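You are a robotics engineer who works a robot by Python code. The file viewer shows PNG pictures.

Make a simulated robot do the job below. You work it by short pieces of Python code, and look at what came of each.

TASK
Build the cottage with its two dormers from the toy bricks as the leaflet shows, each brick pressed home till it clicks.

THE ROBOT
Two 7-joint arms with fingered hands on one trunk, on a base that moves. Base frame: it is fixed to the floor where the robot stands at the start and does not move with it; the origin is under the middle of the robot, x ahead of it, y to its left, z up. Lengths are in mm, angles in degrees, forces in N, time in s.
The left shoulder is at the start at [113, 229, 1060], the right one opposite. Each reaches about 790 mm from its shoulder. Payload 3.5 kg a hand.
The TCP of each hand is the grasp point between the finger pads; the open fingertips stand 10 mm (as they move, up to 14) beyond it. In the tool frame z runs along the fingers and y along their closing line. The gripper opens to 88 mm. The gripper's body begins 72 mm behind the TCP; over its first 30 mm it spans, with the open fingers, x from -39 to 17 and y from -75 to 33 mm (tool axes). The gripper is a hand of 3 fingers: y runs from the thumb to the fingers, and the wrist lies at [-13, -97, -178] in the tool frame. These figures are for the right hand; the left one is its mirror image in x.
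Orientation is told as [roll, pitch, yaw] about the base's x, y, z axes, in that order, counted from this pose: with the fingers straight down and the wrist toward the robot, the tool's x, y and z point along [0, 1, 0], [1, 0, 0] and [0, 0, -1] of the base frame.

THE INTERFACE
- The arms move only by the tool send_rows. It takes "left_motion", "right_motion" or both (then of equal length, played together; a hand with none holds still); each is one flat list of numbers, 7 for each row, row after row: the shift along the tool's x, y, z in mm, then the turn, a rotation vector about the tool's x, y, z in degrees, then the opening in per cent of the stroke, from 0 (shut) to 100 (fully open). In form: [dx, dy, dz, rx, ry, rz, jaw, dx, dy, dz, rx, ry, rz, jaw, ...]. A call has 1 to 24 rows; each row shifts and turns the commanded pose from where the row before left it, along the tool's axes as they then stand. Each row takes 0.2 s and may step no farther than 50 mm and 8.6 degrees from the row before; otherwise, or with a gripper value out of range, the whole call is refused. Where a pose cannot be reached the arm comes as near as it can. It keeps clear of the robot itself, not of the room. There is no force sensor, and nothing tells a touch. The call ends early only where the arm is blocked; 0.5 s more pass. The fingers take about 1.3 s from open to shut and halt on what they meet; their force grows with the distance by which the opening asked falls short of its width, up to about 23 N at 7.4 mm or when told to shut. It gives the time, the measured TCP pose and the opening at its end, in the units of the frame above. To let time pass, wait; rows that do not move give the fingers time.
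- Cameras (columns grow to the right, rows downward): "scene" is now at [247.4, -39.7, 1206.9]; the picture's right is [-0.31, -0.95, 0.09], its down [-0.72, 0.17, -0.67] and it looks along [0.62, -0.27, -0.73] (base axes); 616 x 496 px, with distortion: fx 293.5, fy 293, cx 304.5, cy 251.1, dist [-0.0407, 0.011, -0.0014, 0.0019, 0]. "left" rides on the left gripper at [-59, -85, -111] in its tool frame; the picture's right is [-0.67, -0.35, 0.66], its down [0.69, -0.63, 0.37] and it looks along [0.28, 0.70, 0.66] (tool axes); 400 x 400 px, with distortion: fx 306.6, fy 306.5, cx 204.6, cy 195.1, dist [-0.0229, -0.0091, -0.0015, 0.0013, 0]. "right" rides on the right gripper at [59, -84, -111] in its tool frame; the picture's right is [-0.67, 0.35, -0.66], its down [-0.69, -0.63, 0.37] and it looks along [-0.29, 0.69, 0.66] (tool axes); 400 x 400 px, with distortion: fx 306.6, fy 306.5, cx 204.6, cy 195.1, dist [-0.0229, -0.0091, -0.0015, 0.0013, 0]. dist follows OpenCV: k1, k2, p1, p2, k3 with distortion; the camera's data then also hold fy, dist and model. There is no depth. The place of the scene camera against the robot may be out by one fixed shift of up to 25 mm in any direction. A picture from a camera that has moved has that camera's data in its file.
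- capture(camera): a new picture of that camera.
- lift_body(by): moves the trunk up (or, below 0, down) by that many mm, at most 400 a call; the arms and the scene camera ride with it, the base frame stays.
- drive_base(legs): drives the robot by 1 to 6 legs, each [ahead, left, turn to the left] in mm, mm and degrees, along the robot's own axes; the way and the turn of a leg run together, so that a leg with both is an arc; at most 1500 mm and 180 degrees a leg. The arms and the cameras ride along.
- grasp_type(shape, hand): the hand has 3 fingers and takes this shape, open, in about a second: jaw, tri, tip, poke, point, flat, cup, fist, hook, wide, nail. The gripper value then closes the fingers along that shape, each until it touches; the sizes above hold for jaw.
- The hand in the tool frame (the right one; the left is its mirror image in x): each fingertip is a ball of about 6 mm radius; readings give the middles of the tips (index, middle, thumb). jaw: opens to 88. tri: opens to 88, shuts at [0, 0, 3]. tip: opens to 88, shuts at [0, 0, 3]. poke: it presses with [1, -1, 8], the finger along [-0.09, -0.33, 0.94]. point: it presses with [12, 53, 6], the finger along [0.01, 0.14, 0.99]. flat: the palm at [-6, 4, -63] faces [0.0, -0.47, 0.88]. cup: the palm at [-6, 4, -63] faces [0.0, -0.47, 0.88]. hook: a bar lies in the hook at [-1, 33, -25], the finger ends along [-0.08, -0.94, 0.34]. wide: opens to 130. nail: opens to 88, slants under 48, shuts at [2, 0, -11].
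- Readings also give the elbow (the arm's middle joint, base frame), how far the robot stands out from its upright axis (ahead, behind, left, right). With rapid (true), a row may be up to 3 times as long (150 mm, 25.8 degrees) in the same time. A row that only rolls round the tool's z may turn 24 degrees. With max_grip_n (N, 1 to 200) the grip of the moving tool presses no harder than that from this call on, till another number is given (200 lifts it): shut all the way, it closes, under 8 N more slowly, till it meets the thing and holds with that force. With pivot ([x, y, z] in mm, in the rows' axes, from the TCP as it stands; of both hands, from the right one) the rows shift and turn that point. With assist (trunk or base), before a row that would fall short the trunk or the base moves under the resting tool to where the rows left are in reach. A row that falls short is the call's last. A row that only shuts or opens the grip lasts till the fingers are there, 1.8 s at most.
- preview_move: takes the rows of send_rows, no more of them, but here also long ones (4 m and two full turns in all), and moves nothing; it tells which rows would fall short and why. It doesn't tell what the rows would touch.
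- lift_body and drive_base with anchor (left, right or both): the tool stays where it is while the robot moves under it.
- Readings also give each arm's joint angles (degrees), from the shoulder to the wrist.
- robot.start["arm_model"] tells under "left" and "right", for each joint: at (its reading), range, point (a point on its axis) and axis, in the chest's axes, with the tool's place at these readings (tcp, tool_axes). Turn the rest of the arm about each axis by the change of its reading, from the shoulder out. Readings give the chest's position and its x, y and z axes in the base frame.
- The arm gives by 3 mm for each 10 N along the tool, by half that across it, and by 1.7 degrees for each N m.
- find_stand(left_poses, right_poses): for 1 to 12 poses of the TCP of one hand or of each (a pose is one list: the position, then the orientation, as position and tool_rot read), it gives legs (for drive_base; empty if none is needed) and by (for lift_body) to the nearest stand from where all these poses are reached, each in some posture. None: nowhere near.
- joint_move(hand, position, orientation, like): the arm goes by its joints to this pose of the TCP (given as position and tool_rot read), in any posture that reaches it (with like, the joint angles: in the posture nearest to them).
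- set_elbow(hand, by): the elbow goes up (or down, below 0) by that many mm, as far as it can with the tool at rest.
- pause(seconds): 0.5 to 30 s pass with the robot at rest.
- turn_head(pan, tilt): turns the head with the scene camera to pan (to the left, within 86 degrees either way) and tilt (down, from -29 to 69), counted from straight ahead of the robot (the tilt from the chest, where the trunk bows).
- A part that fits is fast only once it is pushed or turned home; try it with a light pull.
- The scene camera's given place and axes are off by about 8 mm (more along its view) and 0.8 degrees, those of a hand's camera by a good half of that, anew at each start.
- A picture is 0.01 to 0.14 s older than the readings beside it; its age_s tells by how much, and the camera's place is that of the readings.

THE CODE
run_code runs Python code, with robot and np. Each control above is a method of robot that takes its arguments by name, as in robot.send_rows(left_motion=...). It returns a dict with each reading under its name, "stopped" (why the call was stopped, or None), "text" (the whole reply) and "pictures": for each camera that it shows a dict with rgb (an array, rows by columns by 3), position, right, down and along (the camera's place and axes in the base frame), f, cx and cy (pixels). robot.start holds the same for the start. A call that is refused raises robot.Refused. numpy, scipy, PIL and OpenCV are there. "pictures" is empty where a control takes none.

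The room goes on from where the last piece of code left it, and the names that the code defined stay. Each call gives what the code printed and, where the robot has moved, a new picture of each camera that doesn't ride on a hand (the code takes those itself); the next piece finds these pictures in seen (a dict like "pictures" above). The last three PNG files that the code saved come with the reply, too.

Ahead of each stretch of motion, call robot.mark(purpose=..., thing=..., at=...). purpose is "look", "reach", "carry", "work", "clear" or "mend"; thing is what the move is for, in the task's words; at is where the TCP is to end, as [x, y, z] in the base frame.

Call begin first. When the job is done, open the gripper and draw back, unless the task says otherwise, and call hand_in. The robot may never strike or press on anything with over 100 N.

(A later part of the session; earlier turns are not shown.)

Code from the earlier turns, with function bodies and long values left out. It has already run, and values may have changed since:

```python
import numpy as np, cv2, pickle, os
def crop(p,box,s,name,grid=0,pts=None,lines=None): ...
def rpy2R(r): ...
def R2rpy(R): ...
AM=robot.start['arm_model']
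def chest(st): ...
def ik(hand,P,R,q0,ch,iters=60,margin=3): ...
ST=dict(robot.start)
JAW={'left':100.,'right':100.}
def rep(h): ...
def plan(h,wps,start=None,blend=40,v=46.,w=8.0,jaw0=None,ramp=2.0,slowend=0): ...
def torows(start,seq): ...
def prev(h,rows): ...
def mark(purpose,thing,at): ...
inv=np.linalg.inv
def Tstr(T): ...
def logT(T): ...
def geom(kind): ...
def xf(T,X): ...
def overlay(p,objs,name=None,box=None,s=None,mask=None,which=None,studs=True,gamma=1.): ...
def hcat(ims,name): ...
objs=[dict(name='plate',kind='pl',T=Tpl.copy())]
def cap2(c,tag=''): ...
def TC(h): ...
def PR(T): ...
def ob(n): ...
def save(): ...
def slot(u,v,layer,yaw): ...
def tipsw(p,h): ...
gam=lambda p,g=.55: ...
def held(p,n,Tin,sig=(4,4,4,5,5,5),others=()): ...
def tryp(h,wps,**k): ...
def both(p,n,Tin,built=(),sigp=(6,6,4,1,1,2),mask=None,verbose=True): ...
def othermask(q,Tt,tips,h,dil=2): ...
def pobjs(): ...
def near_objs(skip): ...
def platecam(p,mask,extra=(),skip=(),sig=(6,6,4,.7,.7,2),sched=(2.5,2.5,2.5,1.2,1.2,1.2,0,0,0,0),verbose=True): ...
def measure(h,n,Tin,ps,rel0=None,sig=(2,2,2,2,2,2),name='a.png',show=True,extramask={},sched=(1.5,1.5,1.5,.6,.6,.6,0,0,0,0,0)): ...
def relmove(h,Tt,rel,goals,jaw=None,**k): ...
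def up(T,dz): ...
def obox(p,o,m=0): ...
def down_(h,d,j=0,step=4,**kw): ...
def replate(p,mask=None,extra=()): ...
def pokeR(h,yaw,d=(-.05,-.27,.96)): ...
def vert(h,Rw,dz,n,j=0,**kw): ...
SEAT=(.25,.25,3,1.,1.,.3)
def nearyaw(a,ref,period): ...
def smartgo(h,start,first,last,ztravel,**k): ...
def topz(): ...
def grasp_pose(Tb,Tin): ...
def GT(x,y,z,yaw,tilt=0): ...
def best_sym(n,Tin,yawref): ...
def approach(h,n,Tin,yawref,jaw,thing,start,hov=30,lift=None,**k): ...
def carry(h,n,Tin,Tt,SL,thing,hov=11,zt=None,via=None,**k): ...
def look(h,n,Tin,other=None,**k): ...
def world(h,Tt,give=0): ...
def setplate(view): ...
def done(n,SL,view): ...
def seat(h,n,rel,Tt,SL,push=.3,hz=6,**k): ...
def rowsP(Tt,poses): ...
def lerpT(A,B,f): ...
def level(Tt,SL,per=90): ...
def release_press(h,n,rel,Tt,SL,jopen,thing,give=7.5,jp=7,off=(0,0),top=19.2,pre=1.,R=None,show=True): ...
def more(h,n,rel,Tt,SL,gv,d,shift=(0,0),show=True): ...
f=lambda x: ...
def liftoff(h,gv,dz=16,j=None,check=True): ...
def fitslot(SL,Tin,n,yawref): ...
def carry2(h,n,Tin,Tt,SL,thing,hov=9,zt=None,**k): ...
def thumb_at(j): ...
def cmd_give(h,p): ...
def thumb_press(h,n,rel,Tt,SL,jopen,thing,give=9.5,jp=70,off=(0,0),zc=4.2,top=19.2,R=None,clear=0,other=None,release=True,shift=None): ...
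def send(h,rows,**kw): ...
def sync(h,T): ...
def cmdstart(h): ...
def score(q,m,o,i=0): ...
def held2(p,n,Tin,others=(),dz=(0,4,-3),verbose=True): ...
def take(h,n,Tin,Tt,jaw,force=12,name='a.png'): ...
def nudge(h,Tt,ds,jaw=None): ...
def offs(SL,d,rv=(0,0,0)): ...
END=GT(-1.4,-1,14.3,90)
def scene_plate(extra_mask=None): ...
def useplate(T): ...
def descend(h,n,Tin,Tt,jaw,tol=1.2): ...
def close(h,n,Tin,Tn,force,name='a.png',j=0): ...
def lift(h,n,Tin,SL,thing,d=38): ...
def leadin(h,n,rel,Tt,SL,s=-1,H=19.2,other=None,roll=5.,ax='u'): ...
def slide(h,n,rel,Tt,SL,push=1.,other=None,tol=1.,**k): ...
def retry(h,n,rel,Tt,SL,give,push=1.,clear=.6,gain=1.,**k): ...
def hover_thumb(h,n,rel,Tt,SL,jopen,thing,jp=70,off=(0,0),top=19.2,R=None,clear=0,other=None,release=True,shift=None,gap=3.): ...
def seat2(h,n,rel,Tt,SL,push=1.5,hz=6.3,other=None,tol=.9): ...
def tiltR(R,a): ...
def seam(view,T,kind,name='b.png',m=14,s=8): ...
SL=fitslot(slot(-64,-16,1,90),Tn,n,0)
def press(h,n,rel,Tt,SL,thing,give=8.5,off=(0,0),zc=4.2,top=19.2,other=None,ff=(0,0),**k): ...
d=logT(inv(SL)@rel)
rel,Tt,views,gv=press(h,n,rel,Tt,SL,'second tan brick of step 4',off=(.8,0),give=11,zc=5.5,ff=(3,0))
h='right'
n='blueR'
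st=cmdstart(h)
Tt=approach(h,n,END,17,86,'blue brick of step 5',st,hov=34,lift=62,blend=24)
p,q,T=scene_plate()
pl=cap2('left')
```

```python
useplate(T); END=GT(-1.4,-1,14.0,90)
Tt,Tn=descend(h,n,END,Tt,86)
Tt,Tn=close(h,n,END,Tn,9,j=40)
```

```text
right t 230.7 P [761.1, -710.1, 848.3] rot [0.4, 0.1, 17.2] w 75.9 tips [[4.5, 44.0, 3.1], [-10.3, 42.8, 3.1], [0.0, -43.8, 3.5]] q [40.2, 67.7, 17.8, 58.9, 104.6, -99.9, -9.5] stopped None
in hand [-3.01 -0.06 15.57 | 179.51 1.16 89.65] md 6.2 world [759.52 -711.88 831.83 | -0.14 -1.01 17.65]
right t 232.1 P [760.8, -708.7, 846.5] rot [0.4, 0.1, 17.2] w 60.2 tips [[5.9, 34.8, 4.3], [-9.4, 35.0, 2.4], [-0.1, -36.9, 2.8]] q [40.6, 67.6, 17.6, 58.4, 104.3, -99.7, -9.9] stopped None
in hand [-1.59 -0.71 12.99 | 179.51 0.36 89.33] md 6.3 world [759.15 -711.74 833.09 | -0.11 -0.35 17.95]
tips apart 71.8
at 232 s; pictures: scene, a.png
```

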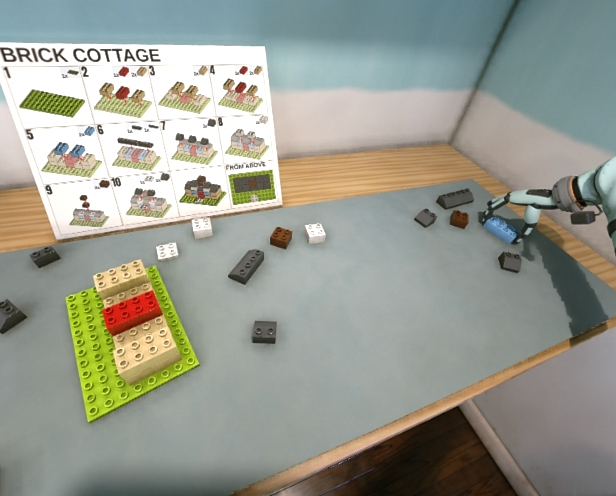

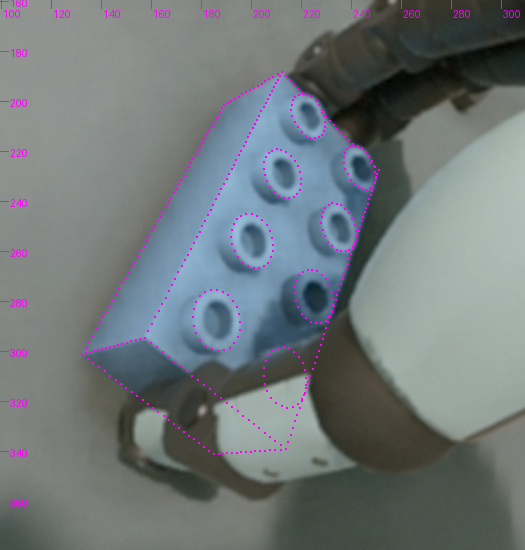

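```python
send(h,[[0,0,0,0,0,0,0]],max_grip_n=17); rep(h)
p=cap2(h,'grip'); q,o,Tn=held2(p,n,Tn,dz=(0,3,-2)); t=np.array(ST[h+'_fingertips']); print('tips apart %.1f'%(t[:2,1].mean()-t[2,1])); overlay(q,o,'a.png',box=(100,160,310,380),s=2.5,gamma=.7)
```

```text
right t 232.7 P [760.8, -708.7, 846.5] rot [0.4, 0.1, 17.2] w 59.2 tips [[3.8, 34.4, 2.3], [-8.6, 34.0, 3.3], [-0.1, -36.9, 2.8]] q [40.6, 67.6, 17.6, 58.4, 104.3, -99.7, -9.9] stopped None
in hand [-1.76 -1.22 12.97 | 179.45 0.35 89.86] md 5.9 world [758.72 -712.05 833.01 | -0.17 -0.33 17.42]
tips apart 71.1
at 233 s; pictures: scene, a.png
```

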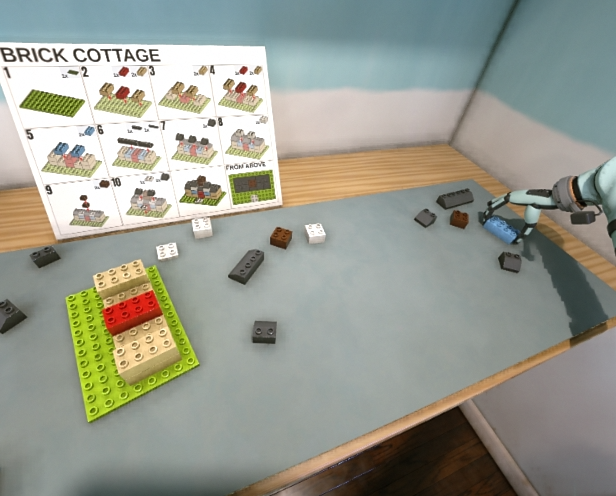

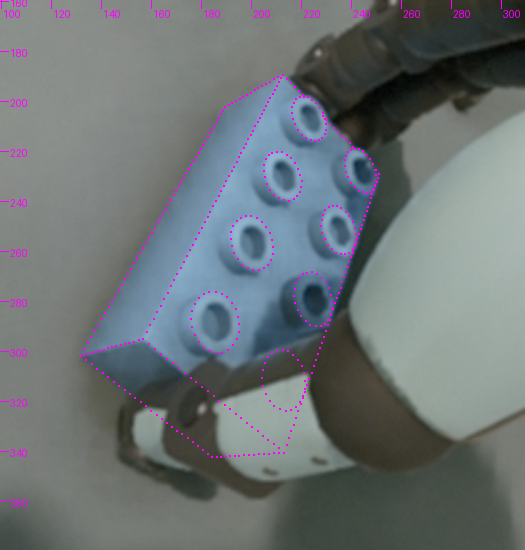

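```python
SL=fitslot(slot(32,-16,1,90),Tn,n,90); print(Tstr(SL))
Tt,Tn=lift(h,n,Tn,SL,'blue brick of step 5')
```

```text
[32.00 -16.00 25.60 | 0.00 0.00 90.00]
right t 234.2 P [761.2, -709.5, 884.7] rot [0.4, 0.1, 17.2] w 59.2 tips [[3.8, 34.4, 2.3], [-8.6, 34.0, 3.3], [-0.1, -36.9, 2.8]] q [44.2, 70.9, 16.1, 57.8, 107.5, -103.9, -6.3] stopped None
in hand [-1.55 -1.48 12.63 | 179.57 0.45 90.18] md 5.6 world [760.37 -711.43 871.19 | -0.05 -0.25 17.16]
tips apart 71.1
at 234 s; pictures: scene, b.png
```

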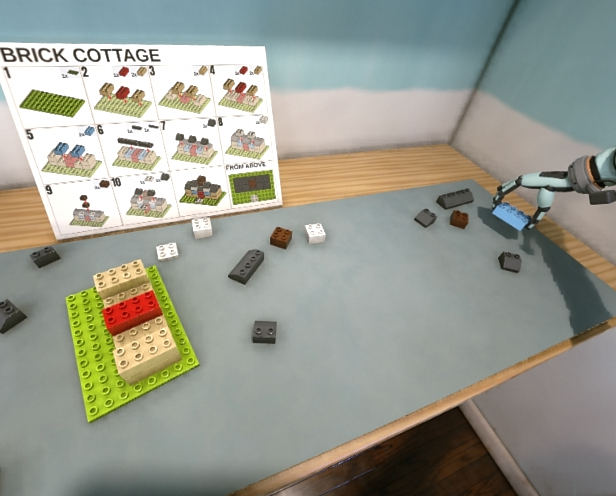

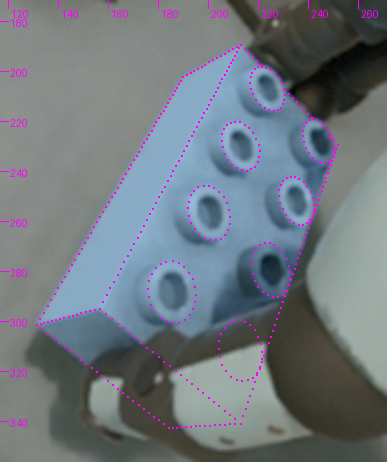

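```python
Tin=Tn
carry2(h,n,Tin,Tt,SL,'blue brick of step 5',hov=31,v=44)
rel,Tt,views=look(h,n,Tin,sig=(3,3,3,3,3,3)); print('off',logT(inv(SL)@rel)); setplate(views[0])
```

```text
goal [734.43   4.81 870.08] [  0.44   0.45 107.15]
20 rows; err [-1.13  0.59 -1.48]
right t 239.3 P [733.3, 5.4, 899.6] rot [0.4, 0.5, 107.2] w 59.2 tips [[3.8, 34.4, 2.3], [-8.6, 34.0, 3.3], [0.7, -35.8, 2.8]] q [89.3, 10.9, -32.3, 67.9, 116.9, -113.0, -5.6] stopped None
plate in right [-0.38 -2.57  0.1   0.04 -0.09 -0.04] sd [0.03 0.04 0.06] last 0.02 md 8.8
plate in left [ 0.59  0.34  0.47 -0.07  0.05 -0.14] sd [0.05 0.15 0.1 ] last 0.02 md 9.1
blueR [31.55 -13.78 54.22 | -0.23 0.51 90.40] moved [-0.44 -0.29  0.39 -0.16  0.32  0.29] sd [0.16 0.09 0.12 0.25 0.23 0.15] last 0.03 md 7.1 n 704
in hand [-1.84 -1.92 12.24 | 179.40 0.13 89.89]
tool [29.77 -11.73 66.45 | -179.36 -0.37 -179.71]
off [ 2.22  0.45 28.62 -0.23  0.51  0.4 ]
plate [701.40 7.14 831.94 | 0.04 -0.09 16.92]
at 239 s; pictures: scene, a.png
```

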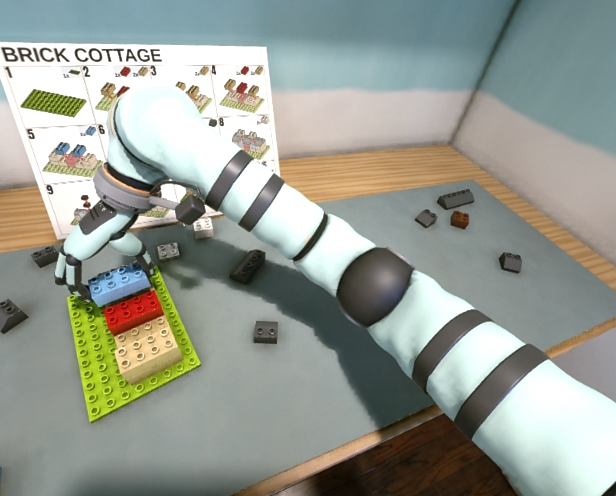

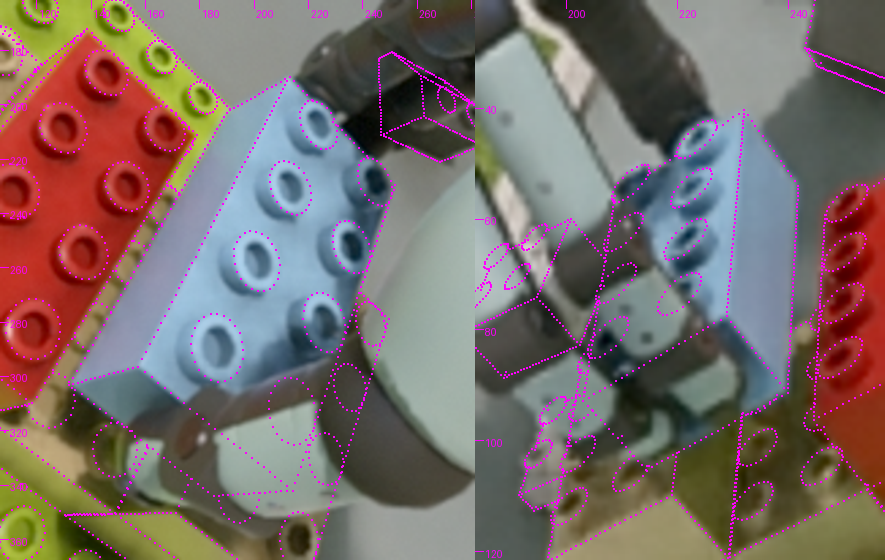

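```python
def leadin2(h,n,rel,Tt,SL,s=-1,H=19.2,other=None,roll=5.,ax='u'):
    Tin=inv(Tt)@rel; e=np.array([1.,0,0]) if ax=='u' else np.array([0,1.,0]); a=np.cross([0,0,1.],e); Z=np.array([0,0,1.])
    relmove(h,Tt,rel,[offs(SL,-s*1.0*e+(H+3.4)*Z,s*roll*a)],v=3.5,w=2.5,ramp=1)
    rel,Tt,views=look(h,n,Tin,other=other,sig=(2,2,2,3,3,2),show=False); print('off',logT(inv(SL)@rel)); Tin=inv(Tt)@rel
    G=[offs(SL,-s*1.0*e+(H+1.6)*Z,s*roll*a),offs(SL,-s*.9*e+(H-.1)*Z,s*roll*a),offs(SL,s*.7*e+(H-.2)*Z,s*roll*a),offs(SL,s*.6*e+(H-1.6)*Z,s*roll*.7*a),offs(SL,s*.4*e+(H-3.4)*Z,s*roll*.3*a),offs(SL,s*.1*e+(H-6.5)*Z)]
    send(h,rowsP(Tt,[(g@inv(Tin),JAW[h]) for g in G])); rep(h)
    rel,Tt,views=look(h,n,Tin,other=other,sig=(2,2,3,4,3,2)); A,B,_=geom(ob(n)['kind'])[3]
    print('off',logT(inv(SL)@rel),'bottom corners z',xf(rel,[(A,B,0),(A,-B,0),(-A,B,0),(-A,-B,0)])[:,2]-SL[2,3]); setplate(views[0]); return rel,Tt,views
rel,Tt,views=leadin2(h,n,rel,Tt,SL)
```

```text
right t 240.1 P [733.9, 2.6, 892.8] rot [-4.4, 0.0, 106.8] w 59.2 tips [[3.8, 34.4, 2.3], [-8.6, 34.0, 3.3], [0.7, -35.8, 2.8]] q [86.4, 12.9, -33.3, 74.2, 112.3, -108.5, -7.6] stopped None
plate in right [ 1.51  1.79  1.11  0.15 -0.08  0.13] sd [0.03 0.04 0.05] last 0.03 md 8.5
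plate in left [ 1.07  3.05  0.56 -0.07  0.01 -0.06] sd [0.05 0.15 0.1 ] last 0.01 md 9.5
blueR [31.97 -16.89 48.06 | -4.74 0.37 89.91] moved [-0.24  0.22  0.04  0.27  0.35 -0.05] sd [0.21 0.1  0.16 0.28 0.28 0.18] last 0.02 md 9.4 n 529
in hand [-1.62 -2.16 12.20 | 179.67 -0.22 89.95]
tool [29.42 -14.70 60.10 | -179.85 4.41 179.88]
off [-0.89  0.03 22.46 -4.74  0.37 -0.08]
right t 241.6 P [735.6, 4.2, 882.4] rot [0.4, -0.3, 107.0] w 59.2 tips [[3.8, 34.4, 2.3], [-8.6, 34.0, 3.3], [0.7, -35.8, 2.8]] q [87.4, 11.6, -33.7, 68.2, 115.6, -109.9, -8.3] stopped None
plate in right [-0.3   0.6   1.21  0.08  0.01  0.05] sd [0.03 0.03 0.05] last 0.02 md 8.3
plate in left [ 1.18  3.04  0.53 -0.06  0.01 -0.08] sd [0.05 0.15 0.1 ] last 0.02 md 9.4
blueR [32.24 -15.77 37.11 | -0.19 0.07 89.80] moved [-0.04  0.01  0.08 -0.28 -0.   -0.23] sd [0.2  0.14 0.14 0.35 0.27 0.18] last 0.02 md 9.1 n 400
in hand [-1.60 -2.19 12.12 | 179.39 -0.21 90.17]
tool [30.72 -13.61 49.25 | 179.85 -0.42 179.97]
off [ 0.23 -0.24 11.51 -0.19  0.07 -0.2 ] bottom corners z [11.42 11.52 11.49 11.6 ]
plate [700.94 7.63 833.07 | 0.08 0.01 16.98]
at 242 s; pictures: scene, a.png
```

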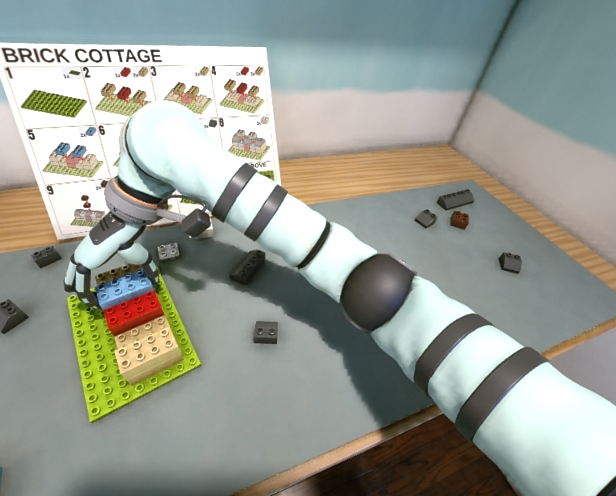

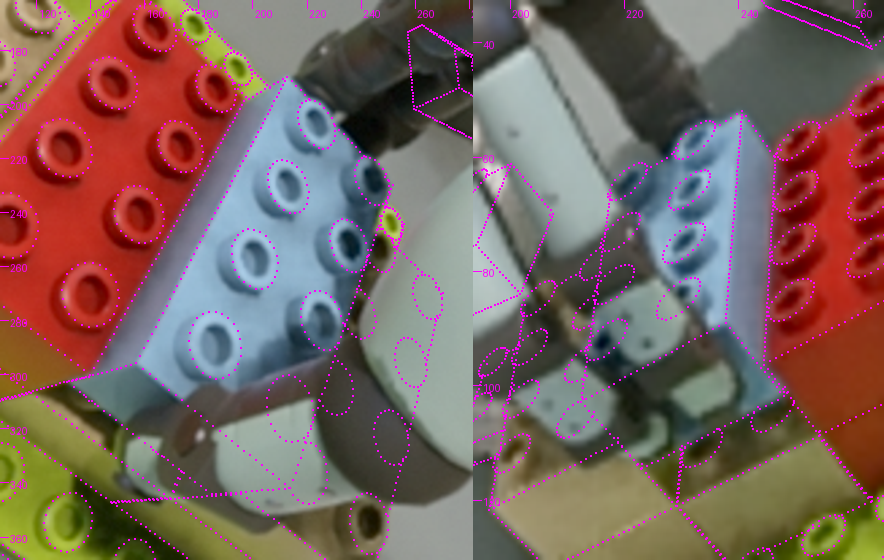

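```python
rel,Tt,views=slide(h,n,rel,Tt,SL,push=1.8); setplate(views[0])
```

```text
right t 242.6 P [734.8, 3.4, 874.2] rot [0.2, -0.3, 106.9] w 59.2 tips [[3.8, 34.4, 2.3], [-8.6, 34.0, 3.3], [-0.9, -37.1, 1.9]] q [86.3, 11.5, -33.9, 68.5, 114.6, -109.2, -9.1] stopped None
plate in right [ 0.57 -0.71  0.73  0.02  0.02 -0.21] sd [0.03 0.03 0.05] last 0.02 md 8.2
plate in left [ 1.66  2.19  0.55 -0.02  0.03 -0.35] sd [0.05 0.15 0.1 ] last 0.01 md 9.1
blueR [31.90 -15.85 29.01 | 0.07 -0.18 90.04] moved [ 0.15  0.1   0.41  0.07 -0.18  0.04] sd [0.21 0.17 0.16 0.37 0.27 0.18] last 0.02 md 10.5 n 257
in hand [-1.45 -2.03 12.04 | 179.79 0.04 90.06]
tool [30.51 -13.86 41.06 | 179.86 -0.29 -179.89]
off [ 0.15  0.1   3.41  0.07 -0.18  0.04]
plate [701.69 7.11 832.58 | 0.02 0.02 16.77]
at 243 s; pictures: scene, a.png
```

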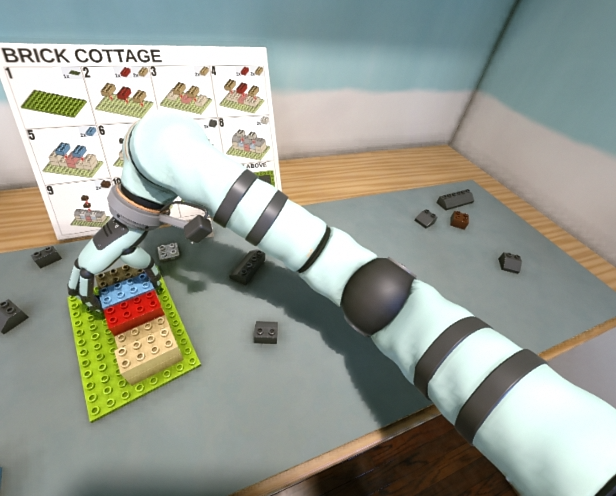

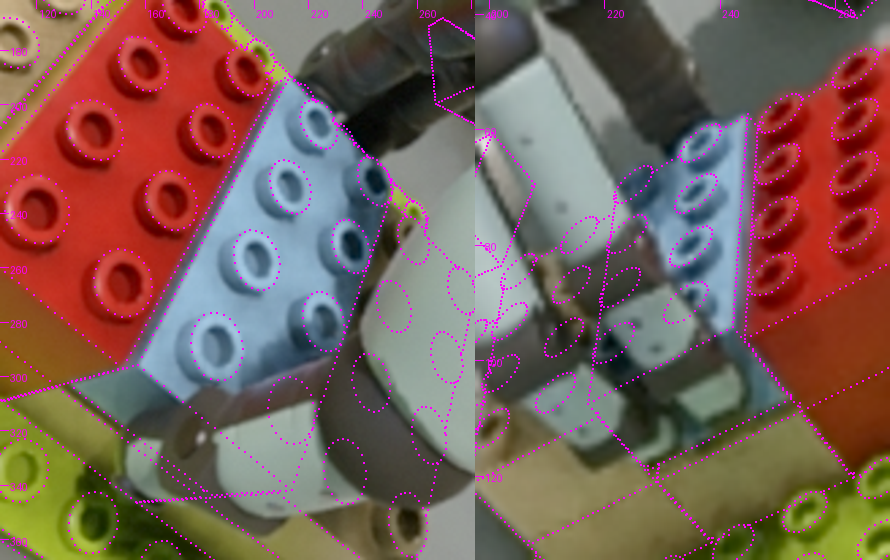

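```python
sync(h,objs[0]['T']@Tt)
rel,Tt,views=hover_thumb(h,n,rel,Tt,SL,87,'blue brick of step 5',R=tiltR(level(Tt,SL),8)); setplate(views[0])
d=logT(inv(SL)@rel); assert np.abs(d[:2]).max()<1.2 and np.abs(d[3:]).max()<2
rel,Tt,views,gv=press(h,n,rel,Tt,SL,'blue brick of step 5',off=(0,0),give=10.5,zc=5.2,ff=(0,1))
```

```text
right t 245.4 P [726.5, 35.9, 901.9] rot [-0.2, -8.1, 107.0] w 56.9 tips [[5.8, 31.0, 3.5], [-9.2, 35.7, 3.4], [-0.3, -28.0, 2.6]] q [87.3, 8.6, -30.7, 67.2, 114.5, -104.3, -11.4] stopped None
plate in right [0.09 0.66 0.42 0.08 0.18 0.1 ] sd [0.03 0.05 0.06] last 0.01 md 7.8
plate in left [ 1.13  2.9   0.55 -0.05  0.01 -0.12] sd [0.05 0.16 0.1 ] last 0.02 md 9.4
blueR [31.92 -15.94 29.17 | -0.30 -0.24 90.13] moved [-0.09 -0.01  0.16 -0.38 -0.06  0.08] sd [0.09 0.11 0.08 0.25 0.15 0.1 ] last 0.02 md 8.9 n 1001
in hand [0.41 -40.63 33.33 | 179.97 -7.69 89.97]
tool [32.09 19.70 67.78 | 172.07 0.27 -179.91]
off [ 0.06  0.08  3.57 -0.3  -0.24  0.13] thumb [ 0.47  8.32 35.74]
plate [701.58 7.77 832.27 | 0.08 0.18 16.87]
right t 247.3 P [726.5, 30.0, 890.5] rot [0.0, -6.7, 106.9] w 61.1 tips [[5.2, 37.7, 2.6], [-9.2, 36.7, 2.8], [-2.5, -38.2, 2.4]] q [86.5, 9.0, -31.5, 67.0, 114.3, -104.8, -11.8] stopped None
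plate in right [-0.54 -0.68  0.68  0.02  0.18 -0.01] sd [0.03 0.04 0.05] last 0.02 md 9.0
plate in left [ 0.72  1.98  0.44 -0.14 -0.07 -0.22] sd [0.05 0.16 0.11] last 0.01 md 10.4
blueR [32.02 -15.96 27.29 | -0.26 -3.08 90.11] moved [ 0.04 -0.02  0.89 -0.25 -3.08  0.1 ] sd [0.09 0.1  0.09 0.23 0.15 0.1 ] last 0.02 md 9.6 n 734
in hand [-2.30 -32.99 27.36 | 179.83 -3.57 90.02]
tool [29.61 13.63 58.29 | 173.35 0.09 -179.87]
off [ 0.04 -0.02  1.69 -0.25 -3.08  0.11] give 12.4 thumb [ 0.2  -8.02 25.88]
plate [701.27 6.96 832.53 | 0.02 0.18 16.86]
at 247 s; pictures: scene, a.png, b.png
```

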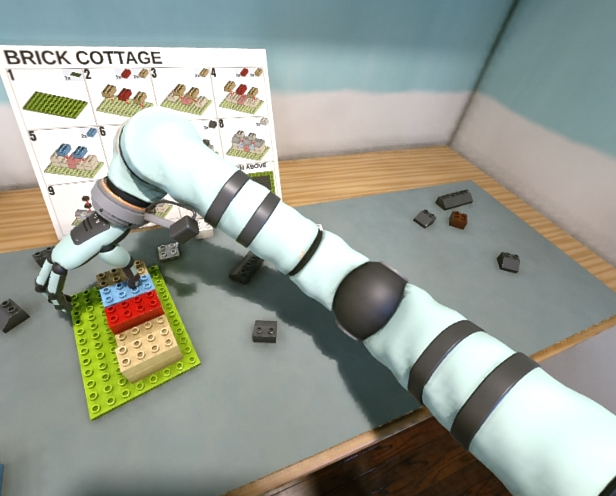

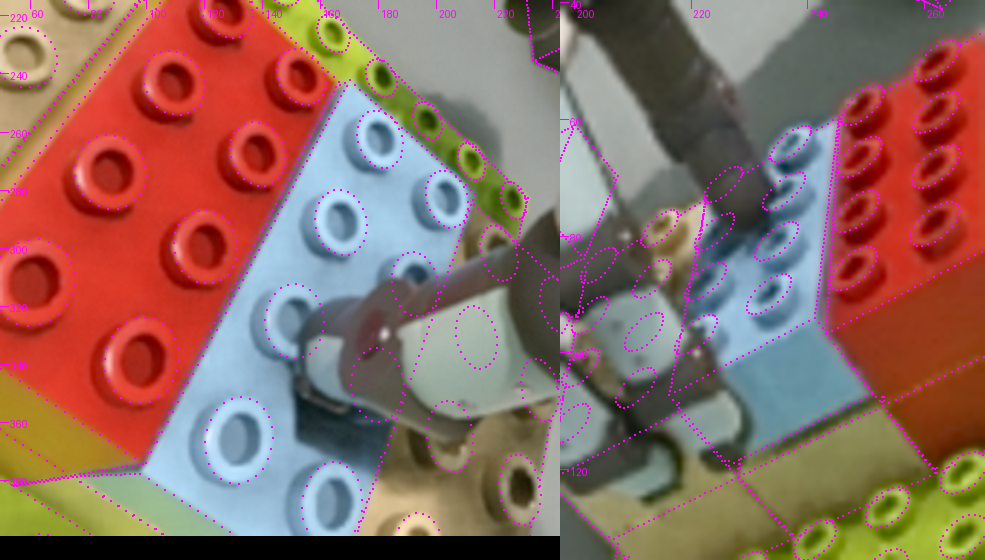

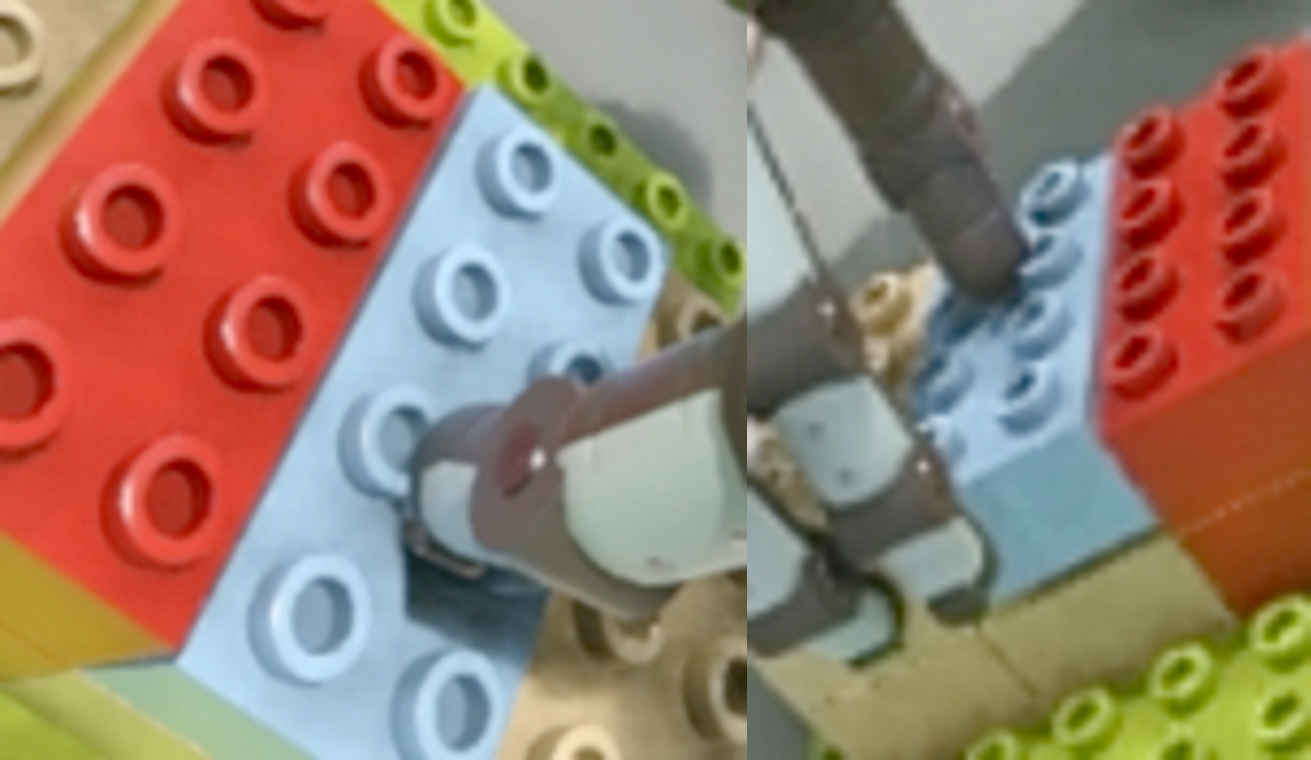

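```python
def thumbw(h,Tt):
    t=np.array(ST[h+'_fingertips'][2],float); nom=thumb_at(JAW[h])
    return xf(Tt,t if np.linalg.norm(t-nom)<2.2 else nom)
def press(h,n,rel,Tt,SL,thing,give=8.5,off=(0,0),zc=4.2,top=19.2,other=None,ff=(0,0),**k):
    """off, ff in plate axes. thumb hovers: line up, then press; ff is added as the load rises"""
    th=thumbw(h,Tt); C=SL[:3,3]+[off[0],off[1],top+zc]; d=C-th; mark('work',thing,xf(objs[0]['T'],Tt[:3,3]+d))
    tot=-d[2]+give; kk=int(np.ceil(tot/4.2)); zs=tot*np.sin(np.pi/2*np.arange(1,kk+1)/kk)**1.5; lift=max(rel[2,3]-SL[2,3],0)
    fs=np.clip((zs+d[2]+lift)/(give+lift)*1.5,0,1)
    ds=[(d[0],d[1],0)] if np.hypot(*d[:2])>2.5 else []; i0=len(ds); ds+=[(ff[0]*f,ff[1]*f,-x) for x,f in zip(np.diff(np.r_[0,zs]),np.diff(np.r_[0,fs]))]
    if not i0: ds[0]=(d[0]+ds[0][0],d[1]+ds[0][1],ds[0][2])
    nudge(h,Tt,ds); z0=Tt[2,3]-tot
    rel,Tt,views=look(h,n,inv(Tt)@rel,other=other,rel0=up(SL,.8),sig=SEAT,**k); gv=Tt[2,3]-z0
    print('off',logT(inv(SL)@rel),'give %.1f'%gv,'thumb',xf(Tt,ST[h+'_fingertips'][2])-SL[:3,3]); setplate(views[0]); hcat([seam(v,SL,ob(n)['kind'],None) for v in views],'b.png'); return rel,Tt,views,gv
def rehover(h,n,rel,Tt,SL,gv,off,thing,ztop,other=None):
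    """thumb presses: rise, go over another spot; ztop = highest stud top above slot"""
    th=xf(Tt,thumb_at(JAW[h]))-SL[:3,3]; rise=gv+max(ztop+9.5-th[2],3); dx,dy=off[0]-th[0],off[1]-th[1]; mark('work',thing,xf(objs[0]['T'],Tt[:3,3]+[dx,dy,0]))
    nudge(h,Tt,[(0,0,rise*.3),(0,0,rise*.35),(0,0,rise*.35),(dx*.5,dy*.5,.8),(dx*.5,dy*.5,-.8)])
    rel,Tt,views=look(h,n,inv(Tt)@rel,other=other,rel0=rel,sig=(1,1,3,4,3,1)); print('off',logT(inv(SL)@rel),'thumb',thumbw(h,Tt)-SL[:3,3]); setplate(views[0]); return rel,Tt,views
sync(h,objs[0]['T']@Tt); r0=rel.copy()
rel,Tt,views=rehover(h,n,rel,Tt,SL,gv,(0,16),'blue brick of step 5',26.3)
assert np.abs(logT(inv(r0)@rel)).max()<1.5
rel,Tt,views,gv=press(h,n,rel,Tt,SL,'blue brick of step 5',off=(0,15.5),give=9.5,zc=5.2,ff=(0,1))
```

```text
right t 248.8 P [723.2, 51.7, 902.3] rot [0.3, -8.1, 106.9] w 60.0 tips [[5.2, 37.7, 2.6], [-9.2, 36.7, 2.8], [-0.5, -37.8, 2.0]] q [88.6, 6.8, -31.3, 65.0, 113.7, -102.9, -11.7] stopped None
plate in right [-3.64  2.   -0.14  0.05  0.2  -0.09] sd [0.04 0.07 0.09] last 0.02 md 8.2
plate in left [-0.11  4.08  0.05  0.05 -0.09 -0.12] sd [0.05 0.15 0.1 ] last 0.02 md 9.8
blueR [31.77 -15.88 27.15 | 0.23 -2.99 90.17] moved [ 0.08  0.25 -0.15  0.49  0.09  0.05] sd [0.09 0.12 0.09 0.29 0.19 0.12] last 0.02 md 8.9 n 1181
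in hand [2.99 -55.74 33.59 | -179.93 -5.11 89.97]
tool [34.75 34.58 68.26 | 171.89 -0.16 -179.85]
off [ 0.12  0.23  1.55  0.23 -2.99  0.17] thumb [ 3.32 13.44 35.35]
plate [697.23 7.85 831.69 | 0.05 0.21 16.77]
right t 250.4 P [716.5, 52.9, 892.0] rot [0.2, -7.1, 106.9] w 62.5 tips [[5.2, 37.7, 2.6], [-9.2, 36.7, 2.8], [-1.8, -36.8, 3.2]] q [87.8, 6.1, -32.4, 65.1, 112.2, -102.3, -11.9] stopped None
plate in right [2.59 0.7  0.72 0.02 0.17 0.03] sd [0.03 0.05 0.07] last 0.01 md 7.7
plate in left [ 2.02  1.67  0.88 -0.08 -0.12 -0.1 ] sd [0.05 0.16 0.11] last 0.04 md 9.4
blueR [31.93 -15.97 25.97 | -0.73 -0.12 90.09] moved [ 0.03  0.07 -0.43 -0.73 -0.12  0.09] sd [0.08 0.12 0.09 0.28 0.18 0.13] last 0.01 md 6.9 n 860
in hand [-1.87 -57.91 25.33 | 179.31 -6.73 90.02]
tool [29.94 38.50 58.02 | 173.15 0.04 -179.89]
off [ 0.03  0.07  0.37 -0.73 -0.12  0.09] give 10.2 thumb [-0.19 18.35 24.86]
plate [699.52 9.26 832.57 | 0.03 0.17 16.79]
at 250 s; pictures: scene, a.png, b.png
```

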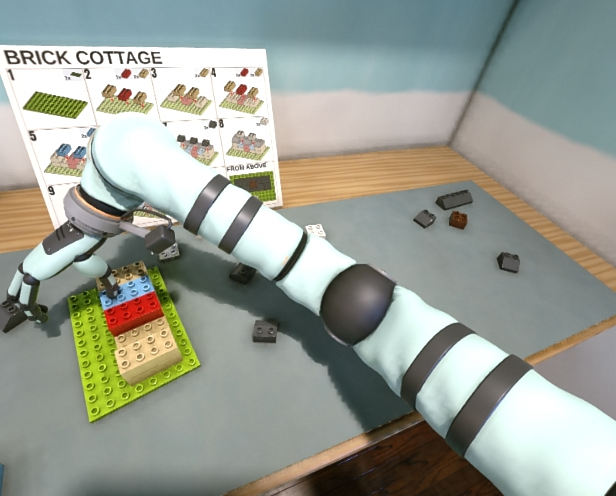

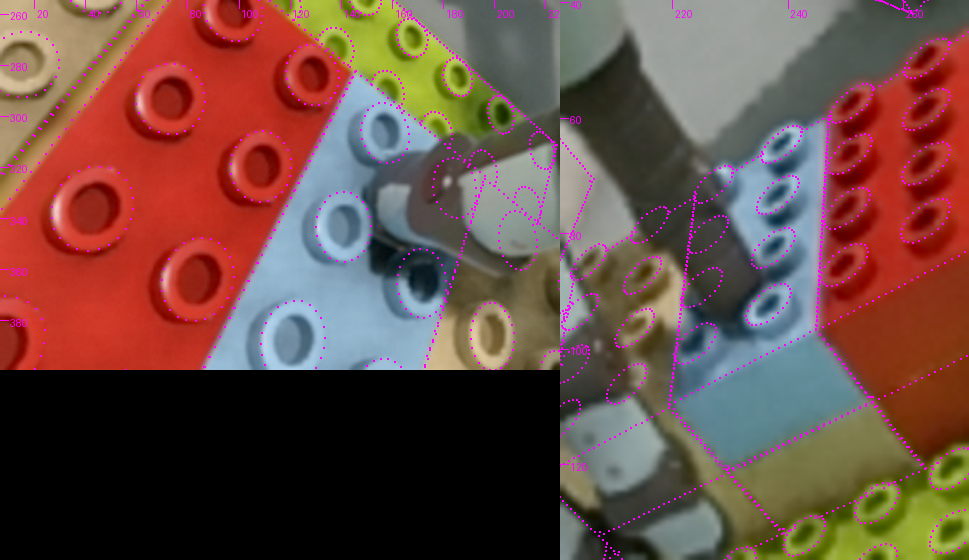

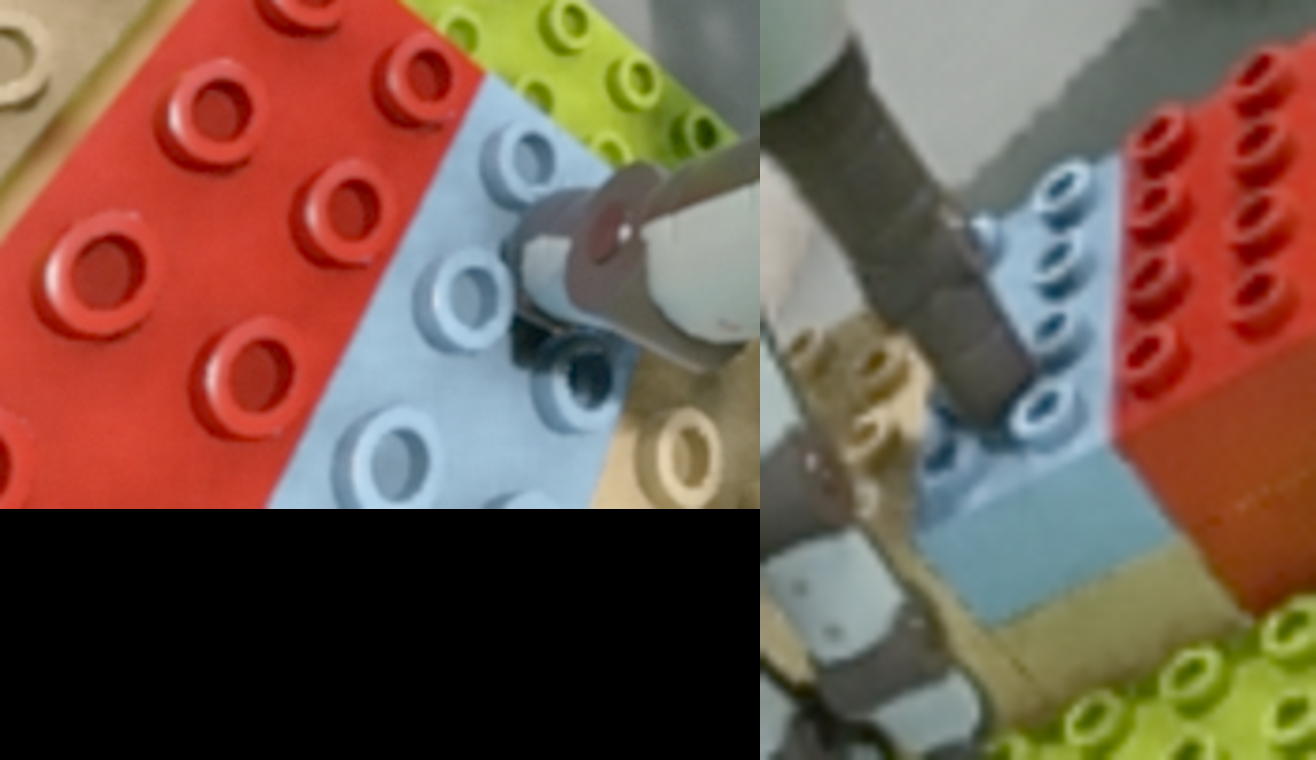

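```python
done('blueR',SL,views[0])
h='right'; S4G=GT(-4.4,-1,14,-90)
sync(h,objs[0]['T']@Tt); st=cmdstart(h); print(st[0],R2rpy(st[1]))
TtR=approach(h,'s4',S4G,138,86,'short roof slope of step 6',st,hov=36,lift=52,blend=22)
p,q,T=scene_plate(); useplate(T)
pr=cap2('right'); crop(gam(pr,.7),(0,0,400,400),2,'b.png')
```

```text
plate [699.52 9.26 832.57 | 0.03 0.17 16.79]
aim minus tracked [ 1.47 -0.89 -8.19]
[718.53  53.87 881.68] [ -0.04  -6.85 106.91]
grasp [ 774.62 -169.06  845.85] [ -0.     0.   138.51]
9 rows; err [-1.62  0.66 -4.25]
right t 253.2 P [773.0, -168.4, 877.6] rot [-0.5, -1.2, 138.6] w 76.1 tips [[5.1, 44.5, 2.5], [-8.6, 42.9, 3.3], [0.6, -44.7, 2.9]] q [88.3, 27.6, -36.2, 57.1, 155.9, -144.4, -30.8] stopped None
s4 [778.69 -168.19 832.12 | 0.30 0.12 -41.43] moved [ 1.47 -1.07  0.27  0.3   0.12  0.05] sd [0.26 0.15 0.35 0.22 0.23 0.16] last 0.03 md 5.4 n 6887
in tool [-4.07 -4.32 43.97 | 179.78 0.95 -89.85]
plate in scene [-0.53  0.96  0.07 -0.06  0.01 -0.05] sd [0.16 0.06 0.2 ] last 0.02 md 10.8
plate (scene) [698.73 10.02 831.92 | -0.06 0.01 16.75]
at 253 s; pictures: scene, a.png, b.png
```

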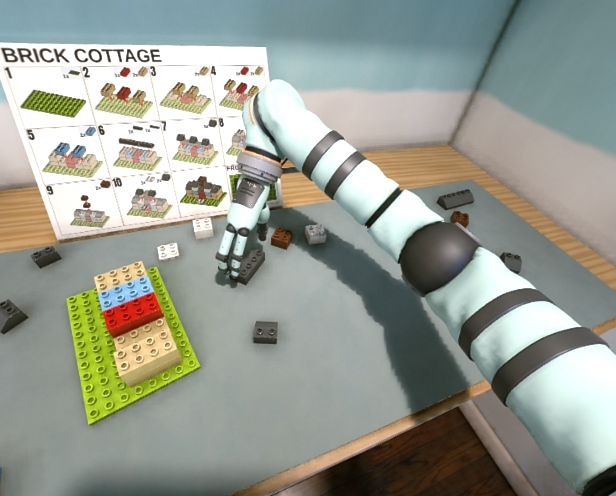

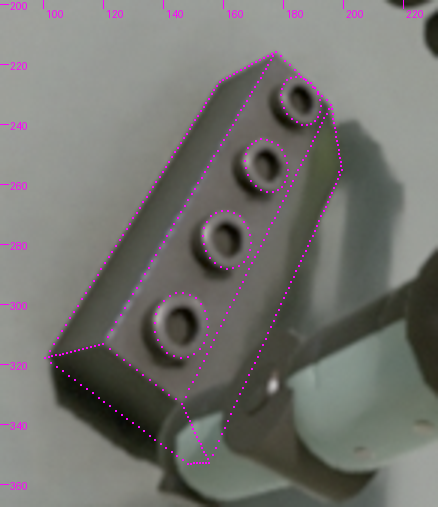

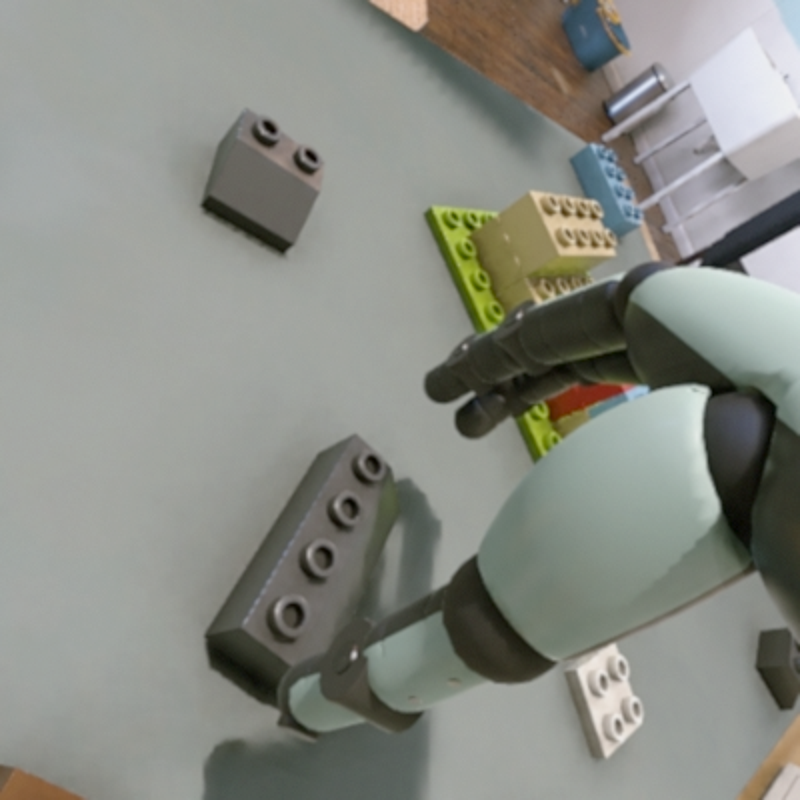

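```python
ENDL=GT(1.4,-1,14,90); h='left'; n='blueL'; rep('left')
Tb=best_sym(n,ENDL,12); P,R=PR(Tb@inv(ENDL)); print(P,R2rpy(R),Tstr(Tb))
for dz in (34,0): print(tryp(h,[(P+[0,0,70],R,86),(P+[0,0,dz],R,86)]))
s,seq=plan(h,[(P+[0,0,70],R,86),(P,R,86)]); print(prev(h,torows(s,seq)))
q,e,el=ik(h,P,R,ST['left_joint angles'],chest(ST)); print(q,e,el)
Tg=objs[0]['T']@slot(-32,-16,1,-90)@inv(ENDL); print(Tstr(Tg),R2rpy(Tg[:3,:3])); print(ik(h,*PR(Tg),ST['left_joint angles'],chest(ST)))
print(AM['left']['range'])
```

```text
left t 253.2 P [628.2, 213.0, 940.7] rot [-5.2, -5.0, -42.9] w 87.6 tips [[-4.9, 48.6, 1.9], [8.8, 49.8, 2.2], [0.0, -50.0, 1.0]] q [79.3, 124.2, -65.0, 128.0, 147.9, -47.5, -17.6] stopped None
[537.82 127.99 845.85] [-0.    0.   11.82] [536.55 129.16 831.85 | -0.00 0.00 11.82]
(False, 10, 'left hand would fall short: row 4, 5, 6, 7, 8, 9 (row 4: joint 4 at its end (1 is at the shoulder); short by 7.0 mm and 3.0 degrees; the last pose is in reach with the trunk moved by 150.0 mm; with assist the robot looks for a pla')
(False, 11, 'left hand would fall short: row 4, 5, 6, 7, 8, 9, 10 (row 4: joint 4 at its end (1 is at the shoulder); short by 5.0 mm and 2.0 degrees; the last pose is in reach with the trunk moved by 150.0 mm; with assist the robot looks for a')
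left hand would fall short: row 4, 5, 6, 7, 8, 9, 10 (row 4: joint 4 at its end (1 is at the shoulder); short by 5.0 mm and 2.0 degrees; the last pose is in reach with the trunk moved by 150.0 mm; with assist the robot looks for a place from which the rows are in reach)
left fingertips at the last pose, as now bent (base frame): [[586.0, 134.0, 844.0], [584.0, 148.0, 843.0], [488.0, 118.0, 845.0]]
[-63.   130.8   78.72 141.    97.4  -90.26 124.01] 68.23333673205839 [ 450.08  368.   1136.47]
[671.65 -15.88 871.45 | 180.00 0.00 16.75] [  0.     0.   -73.25]
(array([ 84.9 ,  68.72, -60.53, 121.47, 109.51, -64.45,  15.55]), np.float64(0.20597768272090855), array([ 538.15,  342.59, 1038.72]))
[[-66.0, 170.0], [-23.0, 147.0], [-147.0, 147.0], [2.0, 144.0], [-164.0, 164.0], [-164.0, 164.0], [-172.0, 172.0]]
at 253 s; pictures: scene
```

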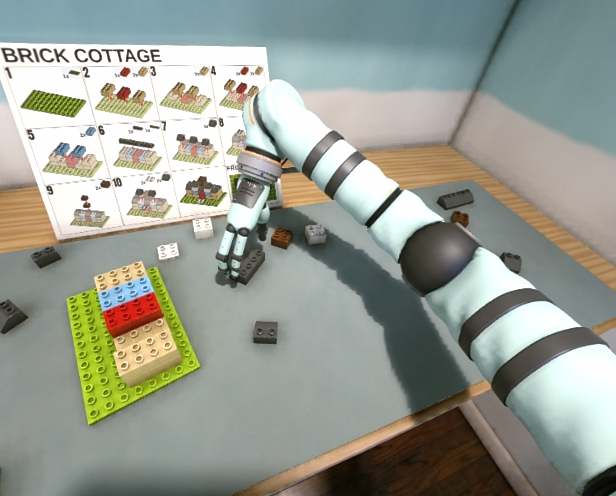

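```python
h='left'
for yw in (-168.2,):
    R=rpy2R([0,0,yw]); 
    wps=[((590,180,935),rpy2R([0,0,-105]),86),(P+[0,0,60],R,86),(P,R,86)]
    print(tryp(h,wps))
    q,e,el=ik(h,P,R,[85,110,-64,120,150,-120,-30],chest(ST)); print(q,e,el)
    for q0 in ([60,90,-30,110,150,-140,-60],[100,100,-100,110,160,-100,-20],[30,100,0,110,160,-150,-60]): print(ik(h,P,R,q0,chest(ST)))
R=rpy2R([0,0,11.8])
print(ik('right',P,R,[95,23,-60,115,95,-130,131],chest(ST)))
print(robot.find_stand(left_poses=[list(P)+[0,0,11.8],list(P+[0,0,60])+[0,0,11.8],[671.6,-16,871,0,0,-73]],right_poses=[[774.6,-169,846,0,0,138.5],[877,-682,845,0,0,8.5]])['text'][:600])
```

```text
(False, 19, 'left hand would fall short: row 9, 10, 11, 12, 13, 14, 15, 16 (row 9: joint 3, 5 at its end (1 is at the shoulder); short by 6.0 mm and 7.0 degrees; another posture of the arm reaches the last pose; with assist the robot looks for')
[  97.87   83.01  -85.43  127.31  161.   -103.32  -76.98] 0.2398839700516007 [ 492.91  374.32 1096.52]
(array([  97.72,   83.01,  -85.25,  127.32,  161.  , -103.39,  -76.89]), np.float64(0.2699240380905593), array([ 492.88,  374.42, 1096.17]))
(array([ 102.75,   83.07,  -91.33,  127.27,  160.79, -100.9 ,  -79.61]), np.float64(0.016163856428797516), array([ 493.76,  371.12, 1107.49]))
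(array([  97.89,   83.02,  -85.46,  127.31,  161.  , -103.31,  -76.99]), np.float64(0.2361496095483639), array([ 492.92,  374.31, 1096.57]))
(array([ 106.5 ,   -8.61,  -71.71,   91.85,   94.72, -131.83,  151.6 ]), np.float64(0.014641403367520987), array([ 568.39, -163.67, 1008.93]))
legs: [[0.0, -150.0, 0.0], [0.0, 0.0, 30.0]]
by: 0.0
at 253 s; pictures: scene
```

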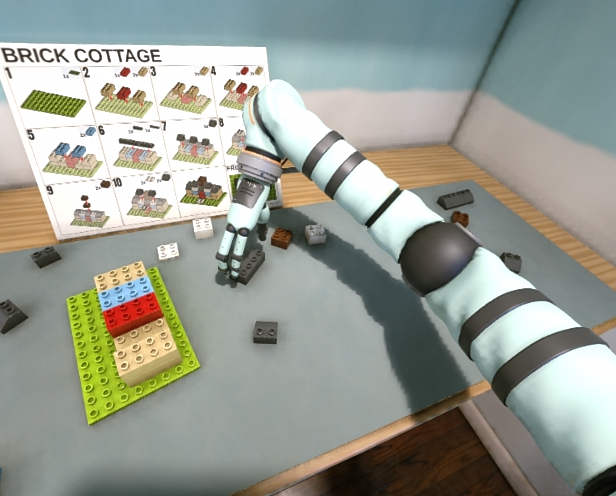

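```python
h='left'; Tb=best_sym(n,ENDL,-168); P,R=PR(Tb@inv(ENDL)); print(P,R2rpy(R))
res=[]
for M in [(600,150,925),(620,110,925),(580,120,920),(640,160,925),(600,90,920),(560,160,920)]:
    for yw in (-70,-105,-140):
        wps=[(np.array(M,float),rpy2R([0,0,yw]),86),(P+[0,0,62],R,86),(P,R,86)]
        r=tryp(h,wps); print(M,yw,r[0],r[1],r[2][26:150])
```

```text
[535.29 130.33 845.85] [   0.     -0.   -168.18]
(600, 150, 925) -70 False 20 : row 12, 13, 14, 15, 16, 17 (row 12: joint 5 at its end (1 is at the shoulder); short by 7.0 mm and 8.0 degrees; another po
(600, 150, 925) -105 False 19 : row 11, 12, 13, 14, 15, 16 (row 11: joint 5 at its end (1 is at the shoulder); short by 9.0 mm and 8.0 degrees; another po
(600, 150, 925) -140 False 19 : row 7, 8, 9, 10, 11, 12, 13, 14, 15, 16 (row 7: joint 5 at its end (1 is at the shoulder); short by 2.0 mm and 3.0 degrees
(620, 110, 925) -70 False 20 : row 12, 13, 14, 15, 16, 17 (row 12: joint 5 at its end (1 is at the shoulder); short by 3.0 mm and 3.0 degrees; another po
(620, 110, 925) -105 False 19 : row 12, 13, 14, 15, 16 (row 12: joint 5 at its end (1 is at the shoulder); short by 8.0 mm and 7.0 degrees; another postur
(620, 110, 925) -140 False 19 : row 10, 11, 12, 13, 14, 15, 16 (row 10: joint 5 at its end (1 is at the shoulder); short by 5.0 mm and 4.0 degrees; anothe
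(580, 120, 920) -70 False 19 : row 12, 13, 14, 15, 16 (row 12: joint 5 at its end (1 is at the shoulder); short by 3.0 mm and 6.0 degrees; another postur
(580, 120, 920) -105 False 19 : row 12, 13, 14, 15, 16 (row 12: joint 5 at its end (1 is at the shoulder); short by 5.0 mm and 8.0 degrees; another postur
(580, 120, 920) -140 False 19 : row 8, 9, 10, 11, 12, 13, 16 (row 8: joint 5 at its end (1 is at the shoulder); short by 7.0 mm and 6.0 degrees; another p
(640, 160, 925) -70 False 20 : row 12, 13, 14, 15, 16, 17 (row 12: joint 5 at its end (1 is at the shoulder); short by 9.0 mm and 8.0 degrees; another po
(640, 160, 925) -105 False 19 : row 10, 11, 12, 13, 14, 15, 16 (row 10: joint 5 at its end (1 is at the shoulder); short by 3.0 mm and 3.0 degrees; anothe
(640, 160, 925) -140 False 19 : row 7, 8, 9, 10, 11, 12 (row 7: joint 5 at its end (1 is at the shoulder); short by 4.0 mm and 8.0 degrees; another postur
(600, 90, 920) -70 False 20 : row 13, 14, 15, 16, 17 (row 13: joint 5 at its end (1 is at the shoulder); short by 5.0 mm and 7.0 degrees; another postur
(600, 90, 920) -105 False 19 : row 12, 13, 14, 15, 16 (row 12: joint 5 at its end (1 is at the shoulder); short by 4.0 mm and 4.0 degrees; another postur
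(600, 90, 920) -140 False 19 : row 11, 12, 13, 14, 15, 16 (row 11: joint 5 at its end (1 is at the shoulder); short by 3.0 mm and 4.0 degrees; another po
(560, 160, 920) -70 False 19 : row 11, 12, 13, 14, 15, 16 (row 11: joint 5 at its end (1 is at the shoulder); short by 3.0 mm and 7.0 degrees; another po
(560, 160, 920) -105 False 19 : row 10, 11, 12, 13, 14, 15, 16 (row 10: joint 5 at its end (1 is at the shoulder); short by 2.0 mm and 3.0 degrees; anothe
(560, 160, 920) -140 False 19 : row 8, 9, 10, 11, 12, 13, 14, 15, 16 (row 8: joint 3, 5 at its end (1 is at the shoulder); short by 2.0 mm and 3.0 degrees
at 253 s; pictures: scene
```

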